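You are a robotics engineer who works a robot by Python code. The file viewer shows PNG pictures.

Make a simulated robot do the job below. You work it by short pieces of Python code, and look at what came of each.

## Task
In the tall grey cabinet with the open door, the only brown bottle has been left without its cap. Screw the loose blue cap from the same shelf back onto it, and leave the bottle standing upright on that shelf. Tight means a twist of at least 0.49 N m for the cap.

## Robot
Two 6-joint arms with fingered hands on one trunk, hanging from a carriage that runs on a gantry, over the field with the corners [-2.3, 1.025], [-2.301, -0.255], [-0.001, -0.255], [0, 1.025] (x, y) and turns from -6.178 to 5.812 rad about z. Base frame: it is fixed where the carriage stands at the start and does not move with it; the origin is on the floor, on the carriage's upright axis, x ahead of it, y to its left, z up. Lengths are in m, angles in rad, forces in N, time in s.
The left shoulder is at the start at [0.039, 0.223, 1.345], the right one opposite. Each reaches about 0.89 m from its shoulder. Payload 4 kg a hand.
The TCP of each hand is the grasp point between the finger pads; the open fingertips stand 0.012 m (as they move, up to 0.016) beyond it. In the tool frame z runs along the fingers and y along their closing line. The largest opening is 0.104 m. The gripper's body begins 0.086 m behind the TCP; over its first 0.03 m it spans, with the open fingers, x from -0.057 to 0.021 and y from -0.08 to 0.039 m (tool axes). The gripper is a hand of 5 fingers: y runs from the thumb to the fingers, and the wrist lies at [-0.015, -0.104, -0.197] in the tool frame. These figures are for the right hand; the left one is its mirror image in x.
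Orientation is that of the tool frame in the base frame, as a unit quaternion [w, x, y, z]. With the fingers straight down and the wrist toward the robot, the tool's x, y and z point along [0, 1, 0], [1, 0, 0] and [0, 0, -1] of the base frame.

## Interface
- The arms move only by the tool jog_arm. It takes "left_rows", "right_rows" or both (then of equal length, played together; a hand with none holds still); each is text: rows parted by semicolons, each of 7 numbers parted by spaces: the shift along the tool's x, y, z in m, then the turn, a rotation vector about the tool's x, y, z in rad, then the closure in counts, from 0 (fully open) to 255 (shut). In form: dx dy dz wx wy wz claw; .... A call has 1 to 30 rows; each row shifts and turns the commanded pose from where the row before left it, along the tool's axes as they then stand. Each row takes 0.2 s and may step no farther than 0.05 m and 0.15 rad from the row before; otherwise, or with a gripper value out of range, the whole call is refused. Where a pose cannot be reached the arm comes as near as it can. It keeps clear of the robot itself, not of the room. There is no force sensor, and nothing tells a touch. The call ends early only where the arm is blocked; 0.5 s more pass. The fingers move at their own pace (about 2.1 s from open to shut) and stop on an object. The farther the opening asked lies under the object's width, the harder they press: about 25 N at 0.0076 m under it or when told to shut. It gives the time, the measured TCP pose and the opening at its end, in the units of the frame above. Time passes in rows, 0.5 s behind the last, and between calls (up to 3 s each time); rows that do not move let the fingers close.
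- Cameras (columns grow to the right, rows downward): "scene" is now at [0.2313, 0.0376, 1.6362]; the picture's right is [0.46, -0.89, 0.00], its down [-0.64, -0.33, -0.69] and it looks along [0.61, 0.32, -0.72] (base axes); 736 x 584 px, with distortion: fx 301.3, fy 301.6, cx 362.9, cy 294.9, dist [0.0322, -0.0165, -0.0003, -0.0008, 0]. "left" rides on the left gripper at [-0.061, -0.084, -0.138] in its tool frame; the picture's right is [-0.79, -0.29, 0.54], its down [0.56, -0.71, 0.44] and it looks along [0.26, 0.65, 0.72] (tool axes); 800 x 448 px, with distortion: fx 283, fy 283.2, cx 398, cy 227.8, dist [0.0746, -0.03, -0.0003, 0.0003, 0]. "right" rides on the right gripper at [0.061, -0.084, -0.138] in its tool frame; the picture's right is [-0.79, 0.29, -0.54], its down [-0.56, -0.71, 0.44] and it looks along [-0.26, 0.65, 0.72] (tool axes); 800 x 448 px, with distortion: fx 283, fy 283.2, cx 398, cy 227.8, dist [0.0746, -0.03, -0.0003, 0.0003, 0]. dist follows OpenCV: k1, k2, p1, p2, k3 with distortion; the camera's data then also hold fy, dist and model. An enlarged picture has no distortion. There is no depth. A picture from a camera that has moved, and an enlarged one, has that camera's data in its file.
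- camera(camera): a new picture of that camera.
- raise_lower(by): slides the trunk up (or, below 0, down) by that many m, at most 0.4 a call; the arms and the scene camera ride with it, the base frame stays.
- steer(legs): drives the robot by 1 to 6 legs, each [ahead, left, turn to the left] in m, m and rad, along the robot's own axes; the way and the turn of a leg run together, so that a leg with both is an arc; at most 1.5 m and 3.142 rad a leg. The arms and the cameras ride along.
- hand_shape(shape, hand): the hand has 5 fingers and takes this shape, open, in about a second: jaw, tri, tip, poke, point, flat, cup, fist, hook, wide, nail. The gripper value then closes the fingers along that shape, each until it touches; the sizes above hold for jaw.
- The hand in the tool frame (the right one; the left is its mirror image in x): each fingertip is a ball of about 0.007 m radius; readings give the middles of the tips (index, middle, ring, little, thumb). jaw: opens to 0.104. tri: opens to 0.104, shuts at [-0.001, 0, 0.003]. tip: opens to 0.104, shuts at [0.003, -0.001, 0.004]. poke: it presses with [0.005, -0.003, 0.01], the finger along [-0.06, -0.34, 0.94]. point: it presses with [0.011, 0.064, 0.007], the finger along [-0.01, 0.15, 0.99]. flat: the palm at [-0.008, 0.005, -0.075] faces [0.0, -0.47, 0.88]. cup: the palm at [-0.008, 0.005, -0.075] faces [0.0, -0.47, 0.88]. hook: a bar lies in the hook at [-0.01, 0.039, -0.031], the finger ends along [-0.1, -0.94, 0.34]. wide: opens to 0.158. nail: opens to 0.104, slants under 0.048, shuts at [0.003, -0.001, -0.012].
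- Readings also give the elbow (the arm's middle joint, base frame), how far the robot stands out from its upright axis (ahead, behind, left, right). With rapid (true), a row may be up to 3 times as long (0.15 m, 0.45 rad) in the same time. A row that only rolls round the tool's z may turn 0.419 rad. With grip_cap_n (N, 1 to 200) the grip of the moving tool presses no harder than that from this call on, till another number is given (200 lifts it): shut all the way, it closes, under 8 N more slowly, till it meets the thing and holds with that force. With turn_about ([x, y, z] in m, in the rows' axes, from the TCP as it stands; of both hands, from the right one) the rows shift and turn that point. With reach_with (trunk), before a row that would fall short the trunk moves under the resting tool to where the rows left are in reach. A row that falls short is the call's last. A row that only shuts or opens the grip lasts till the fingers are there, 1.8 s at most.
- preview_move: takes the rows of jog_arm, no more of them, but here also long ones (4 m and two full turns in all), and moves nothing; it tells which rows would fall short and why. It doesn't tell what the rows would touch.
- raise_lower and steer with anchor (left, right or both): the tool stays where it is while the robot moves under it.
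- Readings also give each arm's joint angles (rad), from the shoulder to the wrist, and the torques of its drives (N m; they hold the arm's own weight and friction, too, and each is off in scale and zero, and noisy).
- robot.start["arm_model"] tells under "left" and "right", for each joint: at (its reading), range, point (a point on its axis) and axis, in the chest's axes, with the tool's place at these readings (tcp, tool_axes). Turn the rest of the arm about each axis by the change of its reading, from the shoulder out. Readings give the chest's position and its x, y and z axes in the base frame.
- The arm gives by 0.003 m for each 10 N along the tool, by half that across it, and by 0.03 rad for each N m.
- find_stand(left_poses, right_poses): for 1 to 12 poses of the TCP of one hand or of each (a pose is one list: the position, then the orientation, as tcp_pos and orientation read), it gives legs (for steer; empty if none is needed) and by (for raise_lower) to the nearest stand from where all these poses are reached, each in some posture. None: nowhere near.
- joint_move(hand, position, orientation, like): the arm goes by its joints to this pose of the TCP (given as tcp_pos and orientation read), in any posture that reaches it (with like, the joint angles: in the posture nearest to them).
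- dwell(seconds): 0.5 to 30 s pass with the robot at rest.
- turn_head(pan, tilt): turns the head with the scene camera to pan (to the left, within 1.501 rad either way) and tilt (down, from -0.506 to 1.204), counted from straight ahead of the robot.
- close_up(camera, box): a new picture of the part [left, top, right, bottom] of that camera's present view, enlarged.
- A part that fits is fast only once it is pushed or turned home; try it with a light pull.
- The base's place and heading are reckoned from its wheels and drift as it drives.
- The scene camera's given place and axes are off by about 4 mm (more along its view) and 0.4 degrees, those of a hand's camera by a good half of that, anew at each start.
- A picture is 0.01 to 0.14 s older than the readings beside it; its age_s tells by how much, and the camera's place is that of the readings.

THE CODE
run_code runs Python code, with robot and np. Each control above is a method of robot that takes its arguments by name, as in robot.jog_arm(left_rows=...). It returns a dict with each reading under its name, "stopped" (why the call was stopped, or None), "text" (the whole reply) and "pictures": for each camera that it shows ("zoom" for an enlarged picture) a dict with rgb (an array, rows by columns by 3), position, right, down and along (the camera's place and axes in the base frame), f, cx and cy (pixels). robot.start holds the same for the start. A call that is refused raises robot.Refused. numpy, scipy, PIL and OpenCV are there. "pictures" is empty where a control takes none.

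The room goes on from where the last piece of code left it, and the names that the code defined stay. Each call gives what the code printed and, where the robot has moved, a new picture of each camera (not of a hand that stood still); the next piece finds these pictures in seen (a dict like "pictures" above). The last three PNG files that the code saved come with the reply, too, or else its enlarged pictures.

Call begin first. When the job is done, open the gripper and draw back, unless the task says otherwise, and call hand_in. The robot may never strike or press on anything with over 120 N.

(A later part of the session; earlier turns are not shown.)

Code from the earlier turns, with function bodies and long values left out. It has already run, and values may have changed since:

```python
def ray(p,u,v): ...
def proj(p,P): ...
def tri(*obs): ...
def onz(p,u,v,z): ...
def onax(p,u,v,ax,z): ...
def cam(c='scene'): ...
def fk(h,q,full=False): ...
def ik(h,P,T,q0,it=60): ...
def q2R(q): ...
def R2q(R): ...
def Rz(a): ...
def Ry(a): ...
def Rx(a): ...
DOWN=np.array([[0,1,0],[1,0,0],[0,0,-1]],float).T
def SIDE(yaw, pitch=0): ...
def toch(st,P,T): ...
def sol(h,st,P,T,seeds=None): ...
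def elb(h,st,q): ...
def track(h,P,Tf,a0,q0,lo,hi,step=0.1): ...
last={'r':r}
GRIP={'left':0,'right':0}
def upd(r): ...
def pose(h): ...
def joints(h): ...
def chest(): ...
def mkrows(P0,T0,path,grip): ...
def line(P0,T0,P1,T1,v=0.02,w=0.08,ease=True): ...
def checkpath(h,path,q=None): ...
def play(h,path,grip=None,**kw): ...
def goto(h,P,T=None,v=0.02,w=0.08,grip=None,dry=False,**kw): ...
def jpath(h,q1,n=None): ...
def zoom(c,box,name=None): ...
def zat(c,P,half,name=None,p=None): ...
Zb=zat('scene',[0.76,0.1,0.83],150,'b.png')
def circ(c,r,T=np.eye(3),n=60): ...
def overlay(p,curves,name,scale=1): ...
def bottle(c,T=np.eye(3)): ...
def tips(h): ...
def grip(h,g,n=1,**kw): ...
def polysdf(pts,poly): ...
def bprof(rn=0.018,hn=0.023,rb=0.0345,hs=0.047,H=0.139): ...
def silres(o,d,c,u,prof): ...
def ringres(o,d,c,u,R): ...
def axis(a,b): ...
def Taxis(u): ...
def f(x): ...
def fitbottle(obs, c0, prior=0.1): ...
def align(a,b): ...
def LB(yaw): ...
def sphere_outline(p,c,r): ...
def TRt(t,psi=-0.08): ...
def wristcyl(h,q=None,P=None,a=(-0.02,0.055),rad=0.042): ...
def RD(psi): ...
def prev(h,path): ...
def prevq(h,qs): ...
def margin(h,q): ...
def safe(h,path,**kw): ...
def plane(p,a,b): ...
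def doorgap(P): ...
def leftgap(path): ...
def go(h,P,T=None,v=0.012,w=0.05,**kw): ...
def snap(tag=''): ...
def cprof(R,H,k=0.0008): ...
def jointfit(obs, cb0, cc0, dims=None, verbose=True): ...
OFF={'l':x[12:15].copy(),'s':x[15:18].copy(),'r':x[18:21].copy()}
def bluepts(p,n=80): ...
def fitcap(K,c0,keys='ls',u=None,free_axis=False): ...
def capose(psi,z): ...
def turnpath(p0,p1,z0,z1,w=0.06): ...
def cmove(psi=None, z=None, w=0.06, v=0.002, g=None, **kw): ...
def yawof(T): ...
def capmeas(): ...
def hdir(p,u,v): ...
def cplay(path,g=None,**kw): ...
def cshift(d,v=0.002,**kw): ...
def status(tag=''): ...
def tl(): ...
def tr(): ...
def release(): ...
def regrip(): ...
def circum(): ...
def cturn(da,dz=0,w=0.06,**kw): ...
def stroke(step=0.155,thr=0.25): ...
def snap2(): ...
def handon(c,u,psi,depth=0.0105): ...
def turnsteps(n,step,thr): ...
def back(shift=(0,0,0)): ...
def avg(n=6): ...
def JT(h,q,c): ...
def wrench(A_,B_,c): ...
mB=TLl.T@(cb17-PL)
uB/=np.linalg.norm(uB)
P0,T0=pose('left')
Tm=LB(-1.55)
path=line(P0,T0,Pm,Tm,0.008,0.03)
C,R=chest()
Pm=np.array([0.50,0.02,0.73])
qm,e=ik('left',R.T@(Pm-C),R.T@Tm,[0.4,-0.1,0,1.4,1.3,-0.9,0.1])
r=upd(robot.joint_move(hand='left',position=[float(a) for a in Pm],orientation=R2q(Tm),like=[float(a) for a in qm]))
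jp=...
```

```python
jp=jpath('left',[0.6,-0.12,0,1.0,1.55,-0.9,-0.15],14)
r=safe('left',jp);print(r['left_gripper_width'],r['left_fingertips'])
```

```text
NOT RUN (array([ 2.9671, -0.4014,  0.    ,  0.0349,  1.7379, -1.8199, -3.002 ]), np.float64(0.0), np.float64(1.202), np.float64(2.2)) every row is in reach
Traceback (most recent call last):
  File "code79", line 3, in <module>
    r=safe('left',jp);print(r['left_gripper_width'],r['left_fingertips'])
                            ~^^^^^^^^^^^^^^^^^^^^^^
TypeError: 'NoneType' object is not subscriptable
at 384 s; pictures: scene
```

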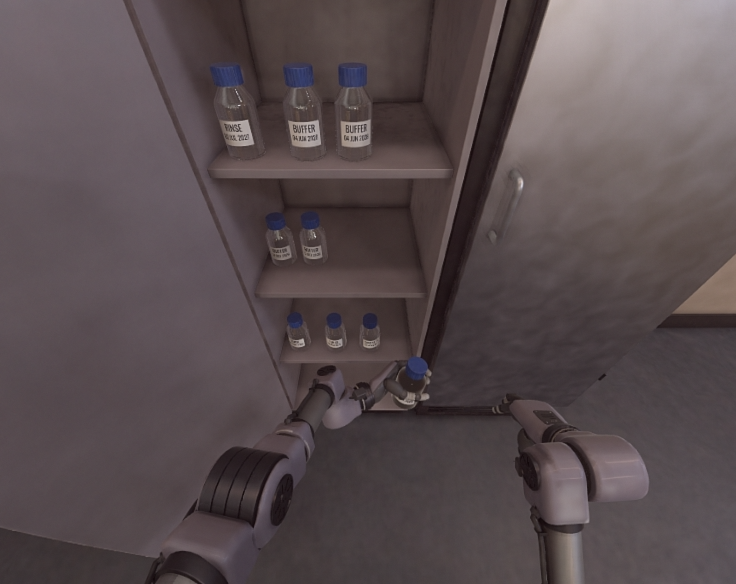

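```python
r=play('left',jp);print(r['text'][:300]);print(r['left_gripper_width'],r['left_fingertips'],r['chest position'])
```

```text
left at [ 0.5635 -0.0009  0.7292] err [ 0.0008 -0.0014  0.0029] rot [0.0016 0.004  0.0034] w 0.0362 q [ 0.6   -0.124  0.     1.004  1.541 -0.895 -0.141] chest z 1.0467
time: 389.0
left_tcp_pos: [0.5635, -0.0009, 0.7292]
left_orientation: [0.524, 0.546, 0.456, -0.468]
left_gripper_width: 0.0362
left_shape: jaw
left_fingertips: [[-0.0083, 0.0242, 0.0026], [0.01, 0.0123, 0.0032], [0.0267, 0.0146, -0.0006], [0.0483, 0.0238, -0.0131], [0.0, -0.0296, 0.0021]]
left_joint
0.0362 [[-0.0083, 0.0242, 0.0026], [0.01, 0.0123, 0.0032], [0.0267, 0.0146, -0.0006], [0.0483, 0.0238, -0.0131], [0.0, -0.0296, 0.0021]] [-0.0983, 0.0491, 1.0467]
at 389 s; pictures: scene, left
```

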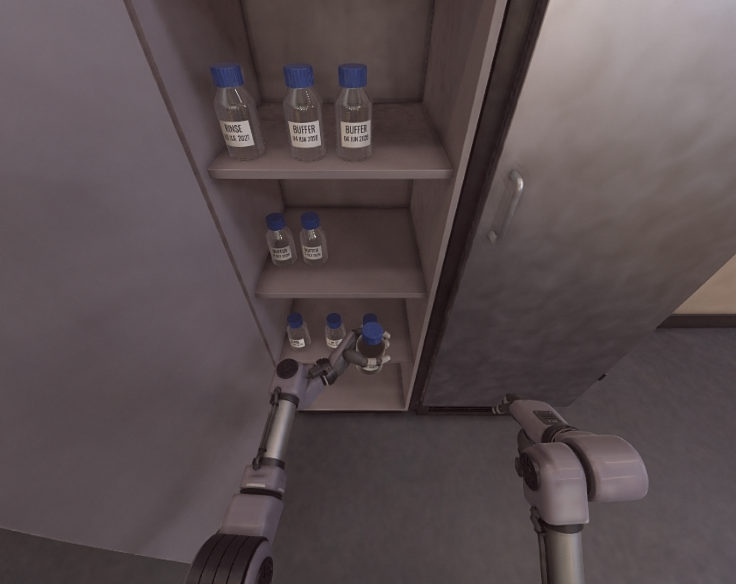

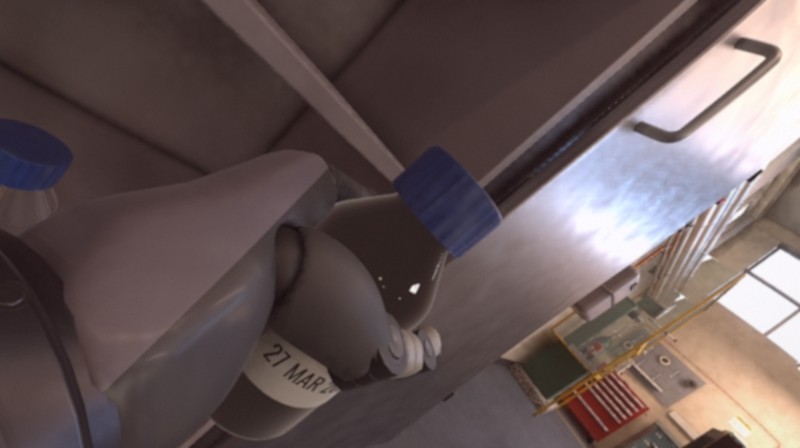

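```python
r=go('left',[0.50,0.16,0.87],LB(-1.1),v=0.012,w=0.04)
r=upd(robot.steer(legs=[[0.095,-0.09,0]]));print(r['stopped'],r['robot x, y, heading'],r['chest position'],pose('left')[0],pose('right')[0])
Tv=Rz(0.95)@Ry(-0.55)@DOWN
r=go('right',[0.53,-0.16,0.74],Tv,v=0.012,w=0.06)
upd(robot.dwell(seconds=0.5))
```

```text
door gap 0.098
left at [0.4987 0.1627 0.868 ] err [-0.0013  0.0027 -0.002 ] rot [-0.0068 -0.0072 -0.0058] w 0.036 q [ 0.164 -0.086  0.     2.028  0.78  -0.677  0.787] chest z 1.0467
None [-0.0059, -0.0432, -0.001] [-0.0054, -0.0404, 1.046] [0.5939 0.0729 0.8674] [ 0.4632 -0.3309  0.697 ]
right at [ 0.5312 -0.1613  0.7393] err [ 0.0012 -0.0013 -0.0007] rot [0.0027 0.0005 0.0028] w 0.0977 q [ 0.227  0.099  0.     2.028  0.969 -1.349 -0.672] chest z 1.046
at 404 s; pictures: scene, right, left
```

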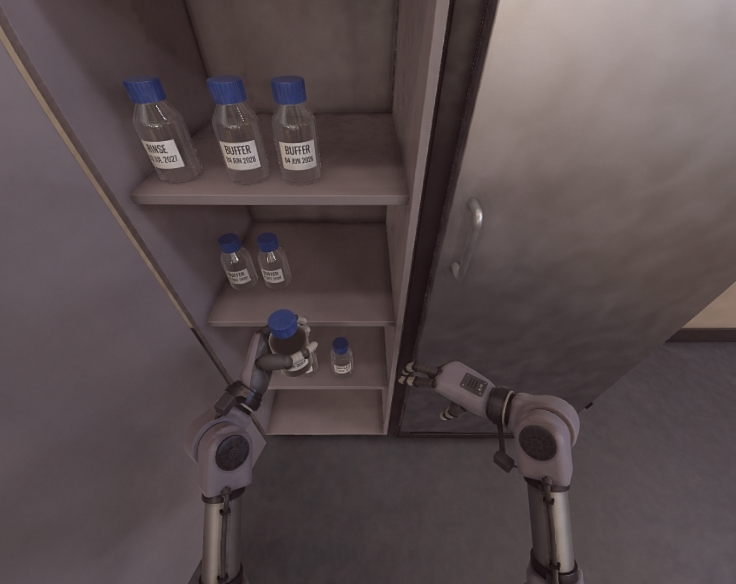

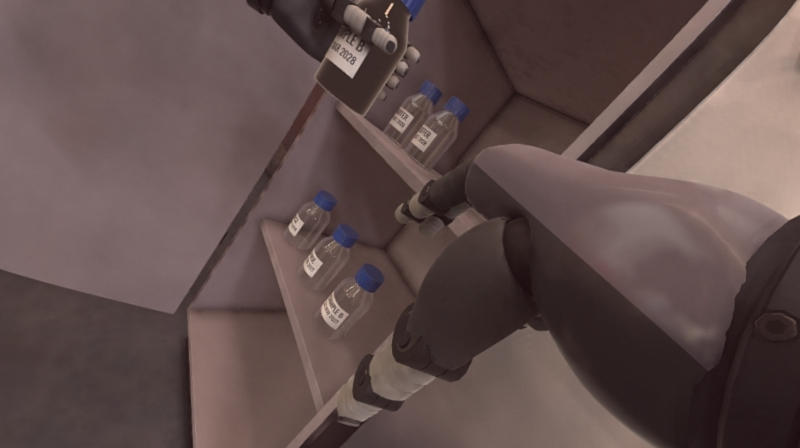

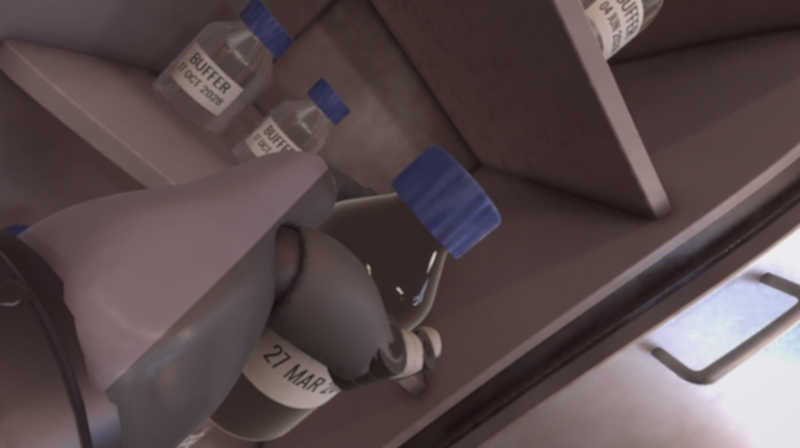

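```python
P,T=pose('left');m=P+T@mB;print(m,T@uB)
K18=dict(PL=(P,T),l=zoom('left',[170,135,720,443]),s=zat('scene',m+[0.06,0,-0.08],90),r=zoom('right',[270,0,520,140]))
shelf=[np.linspace([0.697,-0.113,0.771],[0.697,0.335,0.771],150)]
for k,n in (('l','a'),('s','b'),('r','c')):
    overlay(K18[k],bottle(m-OFF[k],Taxis(T@uB))+[shelf[0]-OFF[k]],n+'.png')
```

```text
[0.577  0.1016 0.9298] [-0.0052  0.0072  1.    ]
at 406 s; pictures: a.png, b.png, c.png
```

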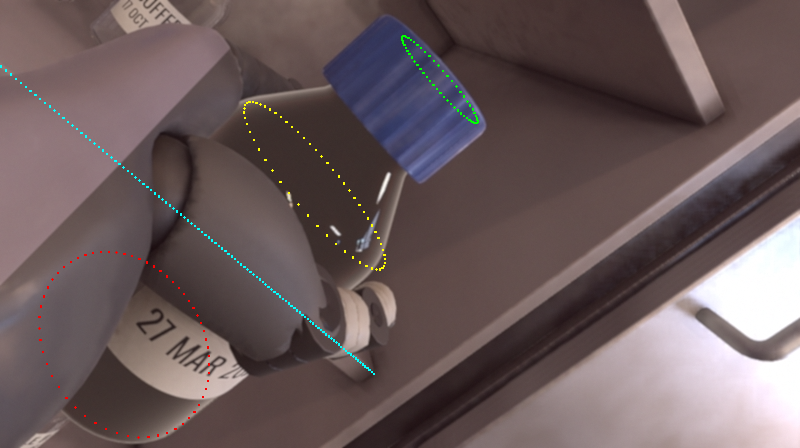

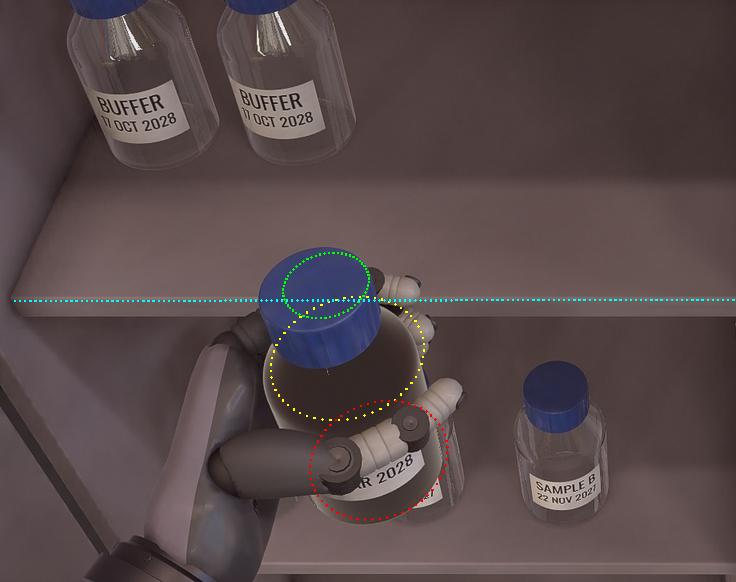

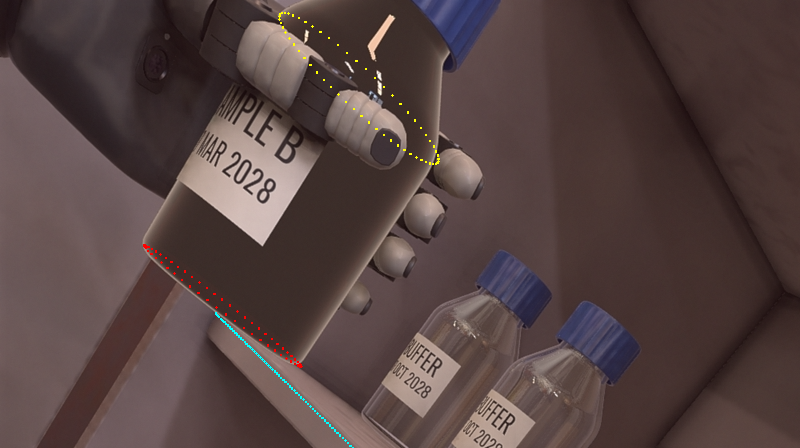

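```python
r=go('right',[0.53,-0.14,0.75],Rz(0.72)@Ry(-0.55)@DOWN,v=0.012,w=0.06)
TP=LB(-1.1);mt=np.array([0.749,0.061,0.771+0.138])
r=go('left',mt+[-0.05,0.01,0.018]-TP@mB,TP,v=0.012)
r=go('left',mt+[0,0,0.012]-TP@mB,TP,v=0.006)
upd(robot.dwell(seconds=0.5))
Zr=zat('right',mt-[0,0,0.09],100,'a.png');Zs=zat('scene',mt-[0,0,0.08],80,'b.png')
print(tl(),last['r']['left_gripper_width'])
```

```text
right at [ 0.529  -0.1388  0.7495] err [-0.001   0.0012 -0.0005] rot [ 0.0008 -0.0009  0.0025] w 0.0977 q [ 0.161 -0.162  0.     2.138  0.579 -1.337 -0.614] chest z 1.046
door gap 0.135
left at [0.7158 0.0438 0.8637] err [-0.0005  0.003  -0.0008] rot [-0.0016 -0.0008 -0.0002] w 0.0356 q [ 0.496 -0.115  0.     1.543  0.862 -0.553  0.632] chest z 1.046
door gap 0.127
left at [0.7671 0.0309 0.8593] err [0.0008 0.0001 0.0008] rot [-0.0016 -0.0008 -0.0002] w 0.0351 q [ 0.654 -0.108  0.     1.274  1.014 -0.475  0.469] chest z 1.046
[19.55 -2.97  9.11  0.25  0.91 -0.05] 0.0351
at 417 s; pictures: scene, right, left, a.png, b.png
```

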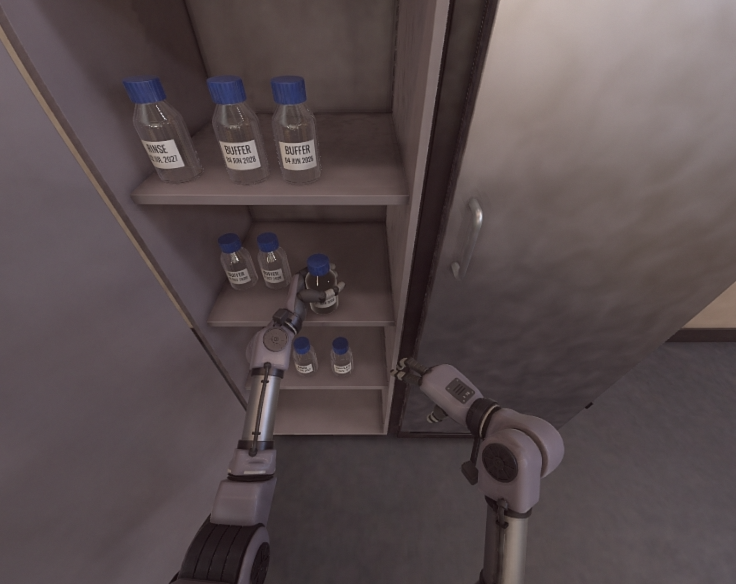

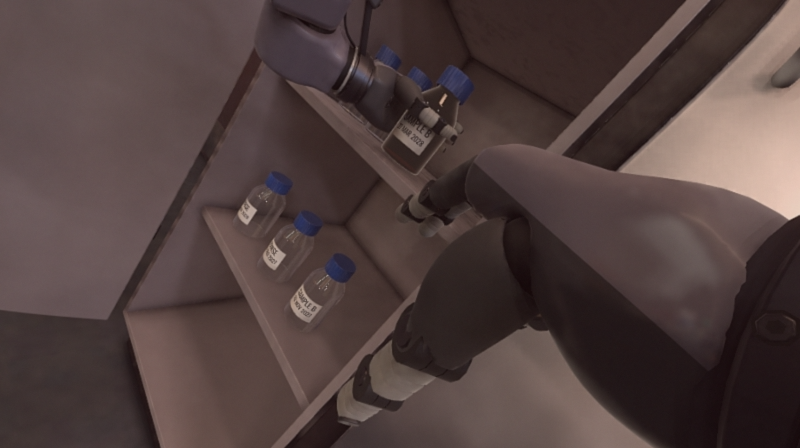

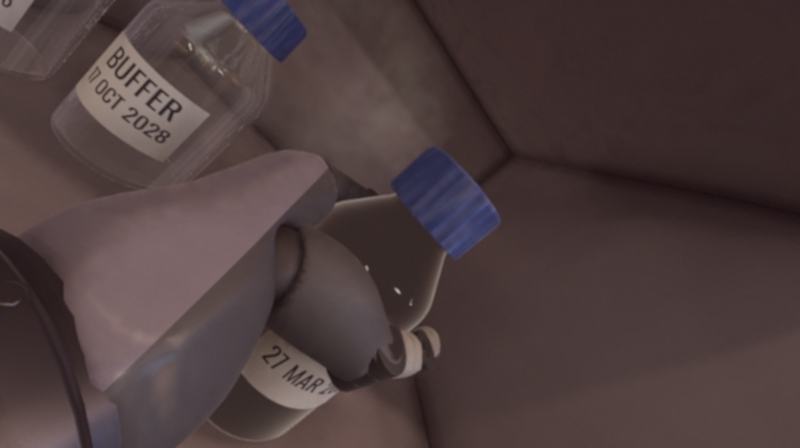

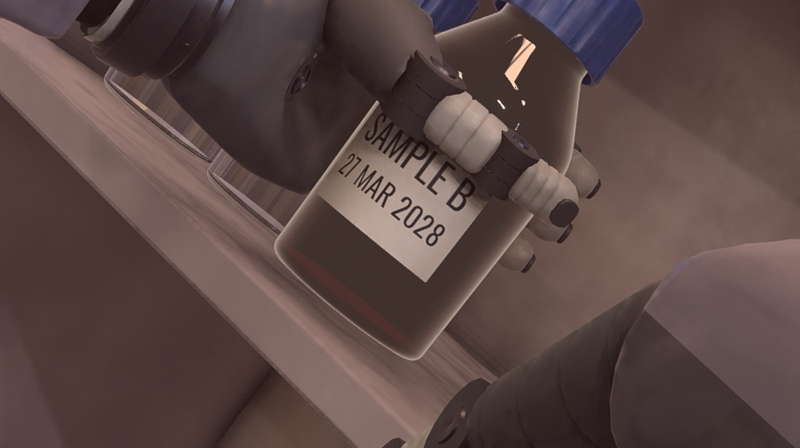

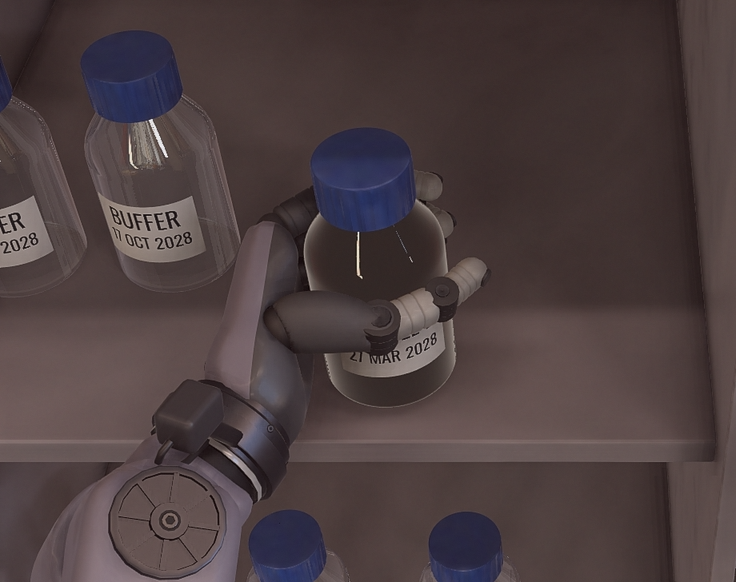

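```python
def lshift(d):
    P,T=pose('left');dd=T.T@np.array(d)
    r=upd(robot.jog_arm(left_rows='%.5f %.5f %.5f 0 0 0 %d'%(*dd,GRIP['left'])))
    if r['stopped']: raise RuntimeError(r['text'])
    return r
t0=np.mean([(upd(robot.dwell(seconds=0.5)),tl())[1] for i in range(3)],0);print(t0)
for dz in(0.004,0.003,0.002,0.002,0.002,0.002,0.002,0.002):
    lshift([0,0,-dz]);d=tl()-t0;print(pose('left')[0],d)
    if d[0]<-1.7 and d[2]<-0.9: break
Zr=zat('right',mt-[0,0,0.09],100,'a.png');Zs=zat('scene',mt-[0,0,0.08],80,'b.png')
```

```text
[19.76   -2.6067  9.0267  0.26    0.9067 -0.08  ]
[0.7661 0.0296 0.8553] [-0.05   -0.1433 -0.3067  0.09    0.0833  0.    ]
[0.7661 0.0297 0.8524] [-0.01    0.3667 -0.0967  0.02   -0.1067  0.01  ]
[0.7662 0.0294 0.852 ] [-2.36    0.0167 -1.5267 -0.21   -0.4667 -0.01  ]
at 424 s; pictures: scene, left, a.png, b.png
```

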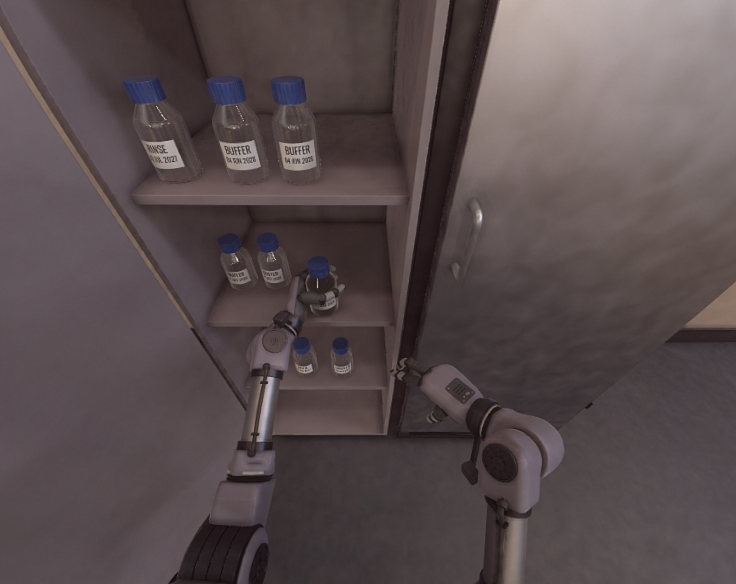

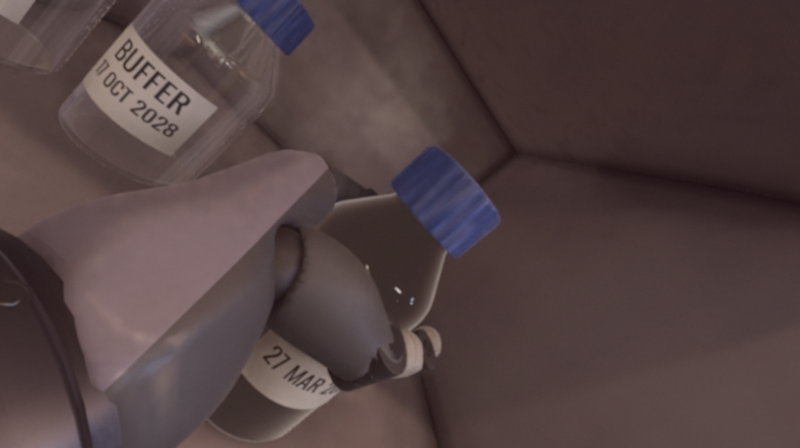

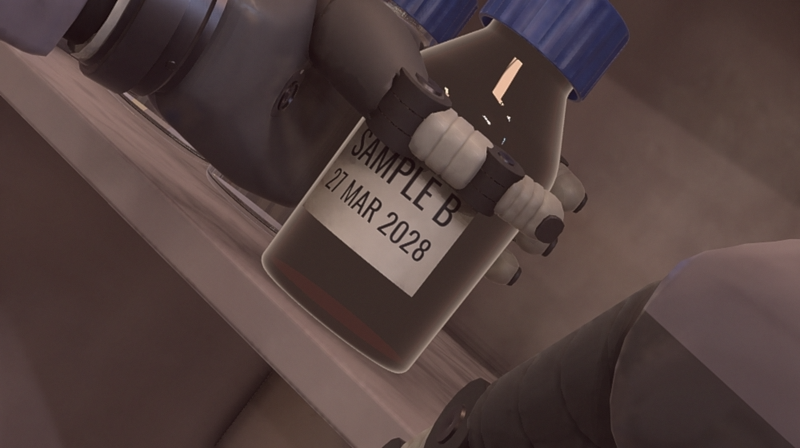

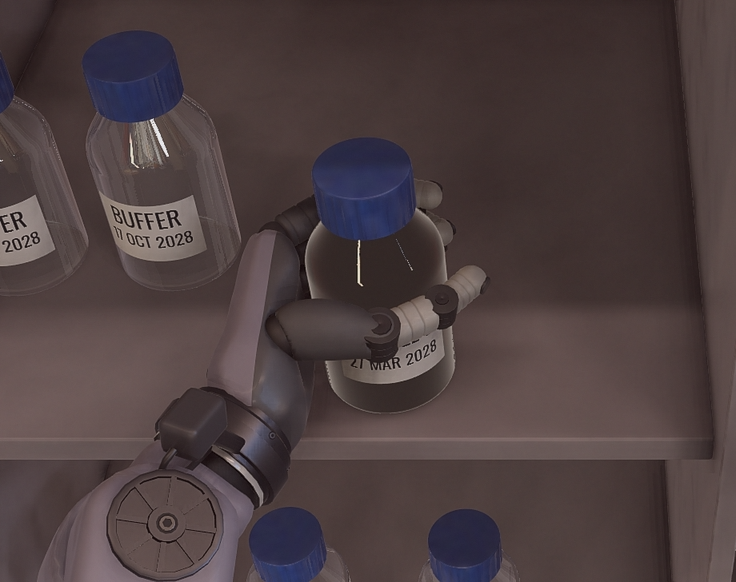

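```python
grip('left',255,2,grip_cap_n=6);grip('left',255,2,grip_cap_n=2);print(tl()-t0)
for g in(140,110,80,40,0): grip('left',g)
upd(robot.dwell(seconds=1));print(tl()-t0,pose('left')[0])
Zr=zat('right',mt-[0,0,0.08],110,'a.png');Zs=zat('scene',mt-[0,0,0.08],80,'b.png')
```

```text
left w 0.0375 tips [[-0.0083, 0.0273, 0.0026], [0.0106, 0.0146, 0.0037], [0.0274, 0.0158, -0.0001], [0.0497, 0.0258, -0.0125], [-0.0003, -0.0341, 0.0029]] stopped None
left w 0.0399 tips [[-0.0079, 0.028, 0.0033], [0.0106, 0.0124, 0.004], [0.0274, 0.0158, -0.0001], [0.0497, 0.0289, -0.0126], [0.0002, -0.0383, 0.0038]] stopped None
[-2.13    0.7667 -1.5467 -0.02   -0.4067 -0.05  ]
left w 0.0459 tips [[-0.0081, 0.03, 0.0035], [0.0101, 0.0177, 0.0035], [0.0283, 0.0234, -0.0002], [0.0504, 0.0306, -0.0116], [-0.0002, -0.04, 0.0026]] stopped None
left w 0.0616 tips [[-0.0097, 0.0366, 0.0034], [0.0107, 0.0358, 0.0043], [0.0293, 0.0373, 0.0002], [0.0507, 0.0371, -0.0119], [-0.0002, -0.04, 0.0026]] stopped None
left w 0.076 tips [[-0.0088, 0.0416, 0.0036], [0.0104, 0.0419, 0.0039], [0.0277, 0.0407, 0.0007], [0.0521, 0.041, -0.012], [0.0004, -0.0453, 0.0038]] stopped None
left w 0.0908 tips [[-0.0097, 0.0509, 0.0041], [0.0093, 0.0498, 0.005], [0.0299, 0.0515, 0.001], [0.0531, 0.0489, -0.015], [0.0004, -0.0522, 0.003]] stopped None
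left w 0.1022 tips [[-0.0116, 0.0571, 0.0034], [0.01, 0.0595, 0.0046], [0.0306, 0.0601, 0.0006], [0.0547, 0.0548, -0.0174], [-0.0002, -0.06, 0.0009]] stopped None
[-1.84    0.4967 -1.2067 -0.18   -0.3067 -0.03  ] [0.7658 0.0305 0.8516]
at 434 s; pictures: scene, left, a.png, b.png
```

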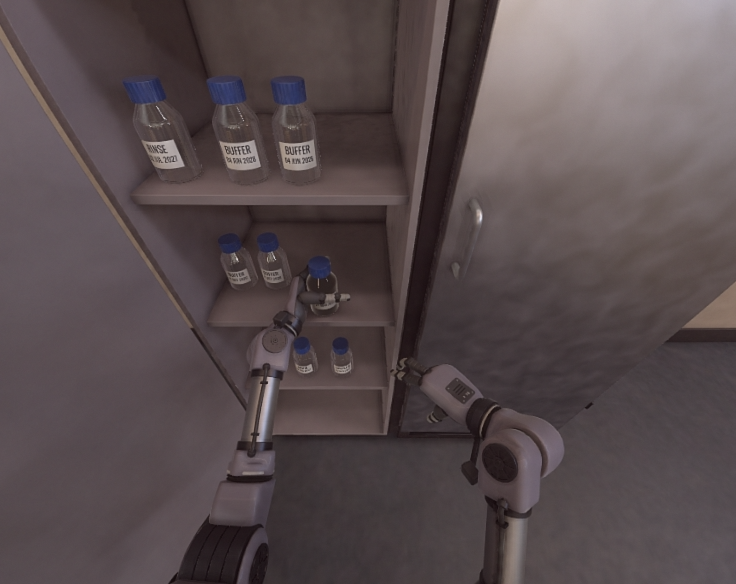

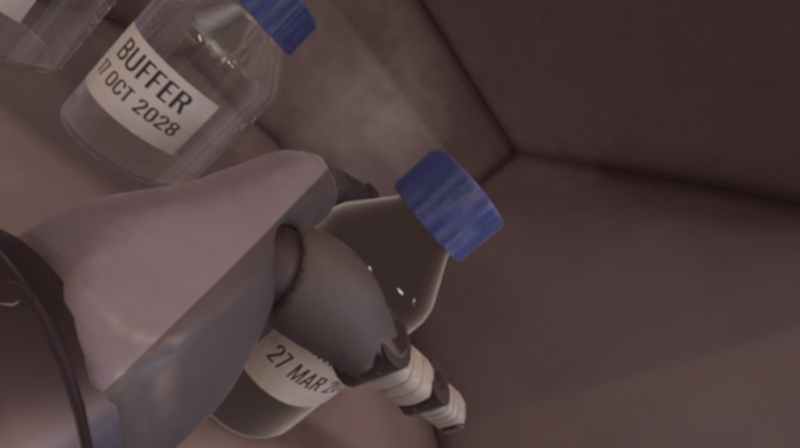

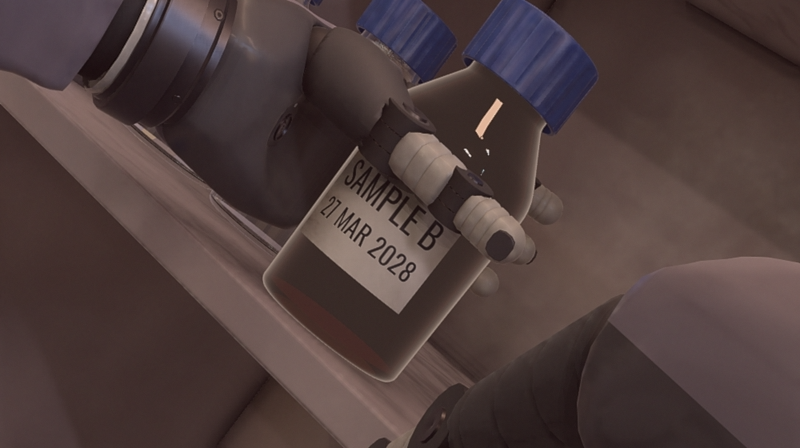

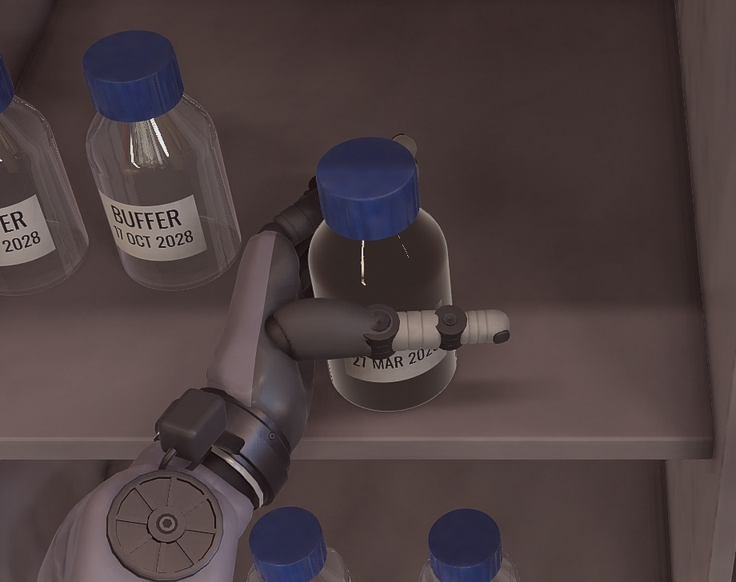

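```python
P,T=pose('left');zh=T[:,2].copy();zh[2]=0;zh/=np.linalg.norm(zh);yh=np.array([-zh[1],zh[0],0])
r=go('left',P-0.045*zh-0.003*yh+[0,0,0.002],T,v=0.005)
Zs=zat('scene',mt-[0,0,0.08],80,'a.png')
r=go('left',P-0.105*zh-0.004*yh+[0,0,0.004],T,v=0.007)
Zs=zat('scene',mt-[0,0,0.08],90,'b.png')
```

```text
door gap 0.099
left at [0.7451 0.0696 0.8527] err [ 0.0023  0.0003 -0.0009] rot [0. 0. 0.] w 0.1032 q [ 0.571 -0.031  0.     1.398  1.042 -0.517  0.52 ] chest z 1.046
door gap 0.059
left at [0.7137 0.1223 0.8545] err [-0.0011 -0.0001 -0.0011] rot [0. 0. 0.] w 0.1032 q [ 0.48   0.093  0.     1.545  1.093 -0.552  0.604] chest z 1.046
at 443 s; pictures: scene, left, a.png, b.png
```

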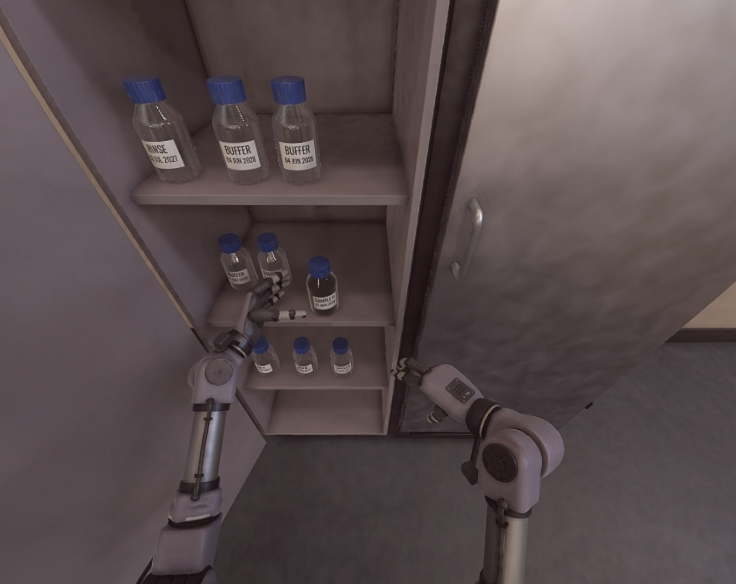

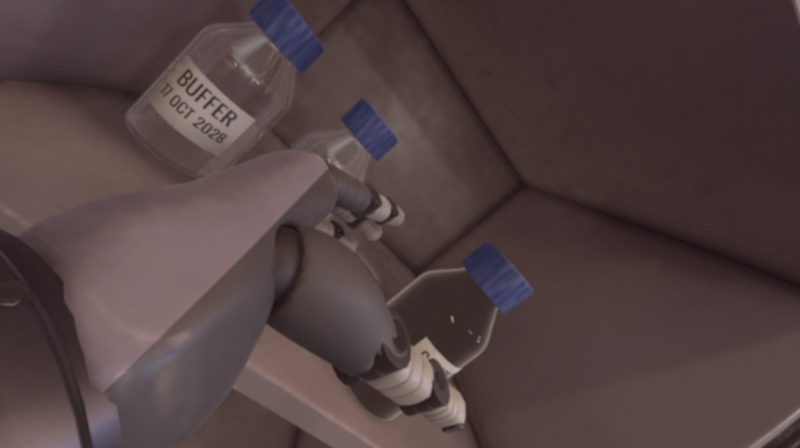

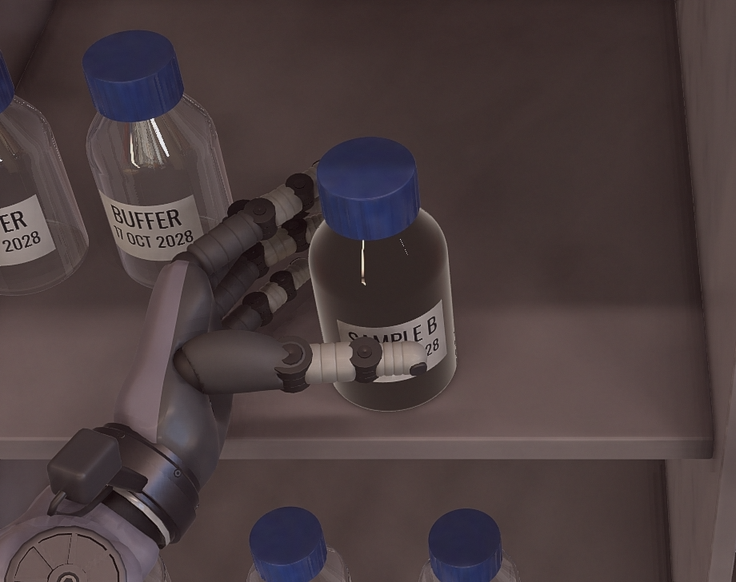

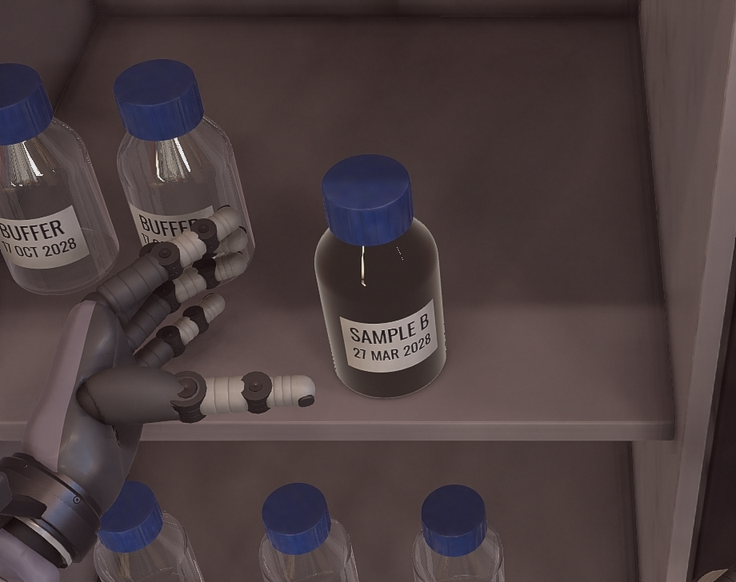

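```python
P,T=pose('left')
r=go('left',[0.55,0.12,0.858],T,v=0.012)
r=go('right',[0.49,-0.26,0.73],Rz(0.4)@Ry(-0.3)@DOWN,v=0.012,w=0.06)
upd(robot.dwell(seconds=2))
Zf=zat('scene',[0.76,0.1,0.83],150,'a.png')
# project start positions into the present view
pts=[onz(Zb,183,178,0.9),onz(Zb,275,175,0.9),onz(Zb,248,429,0.58),onz(Zb,351,429,0.58),onz(Zb,447,431,0.58)]
overlay(Zf,[circ(p,0.004,n=12) for p in pts]+[circ([0.742,0.0561,0.773],0.0345)],'a.png')
Zl=zat('left',mt-[0,0,0.06],130,'b.png')
print(last['r']['left_gripper_width'],last['r']['right_gripper_width'])
```

```text
door gap 0.061
left at [0.5492 0.1194 0.859 ] err [-0.0008 -0.0006  0.001 ] rot [-0.0006  0.0019  0.0019] w 0.1032 q [ 0.019  0.11   0.     2.157  0.853 -0.599  0.892] chest z 1.046
right at [ 0.49   -0.2607  0.7296] err [ 0.     -0.0007 -0.0004] rot [ 0.0036 -0.0004 -0.0036] w 0.0977 q [ 0.08   0.075  0.     2.258  0.379 -1.422 -0.237] chest z 1.046
0.1032 0.0977
at 455 s; pictures: scene, right, left, a.png, b.png
```

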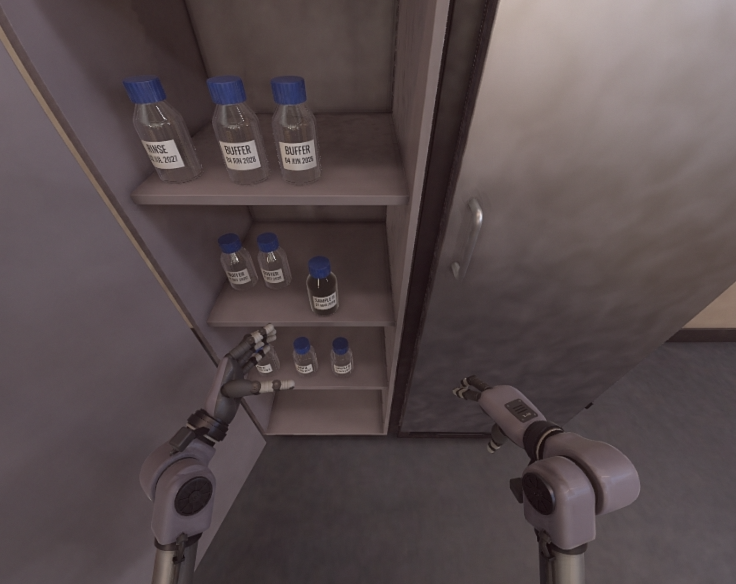

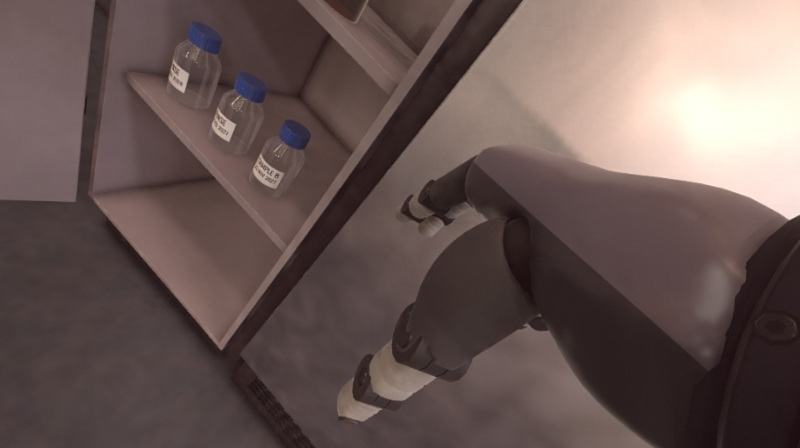

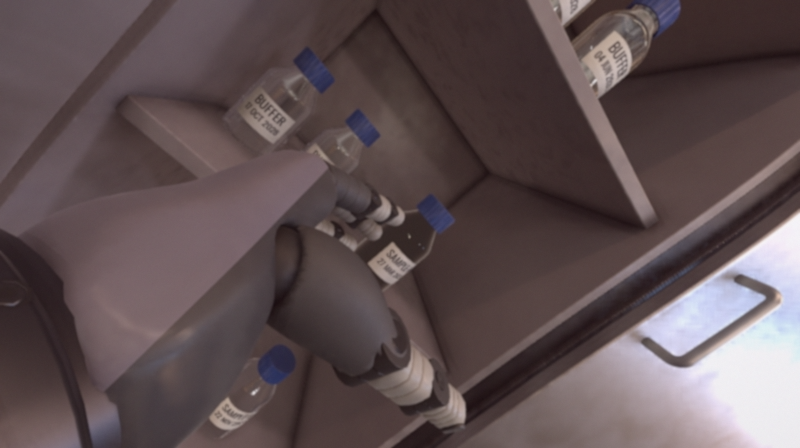

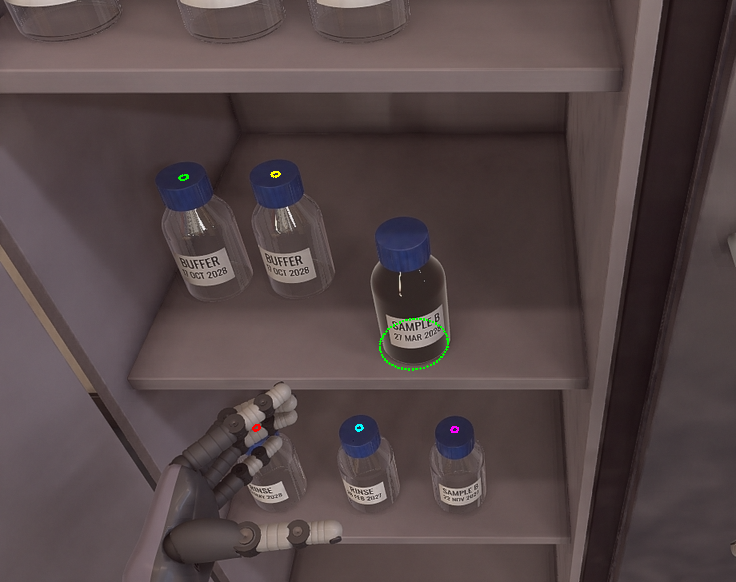

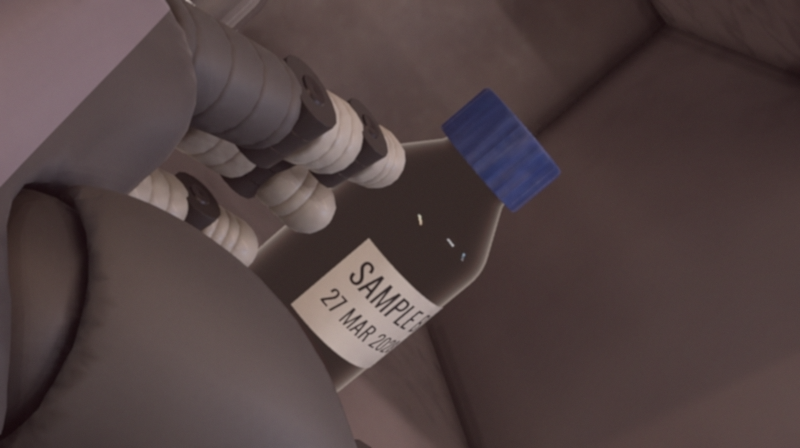

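Request:
hand_in()

```text
Handed in.
```

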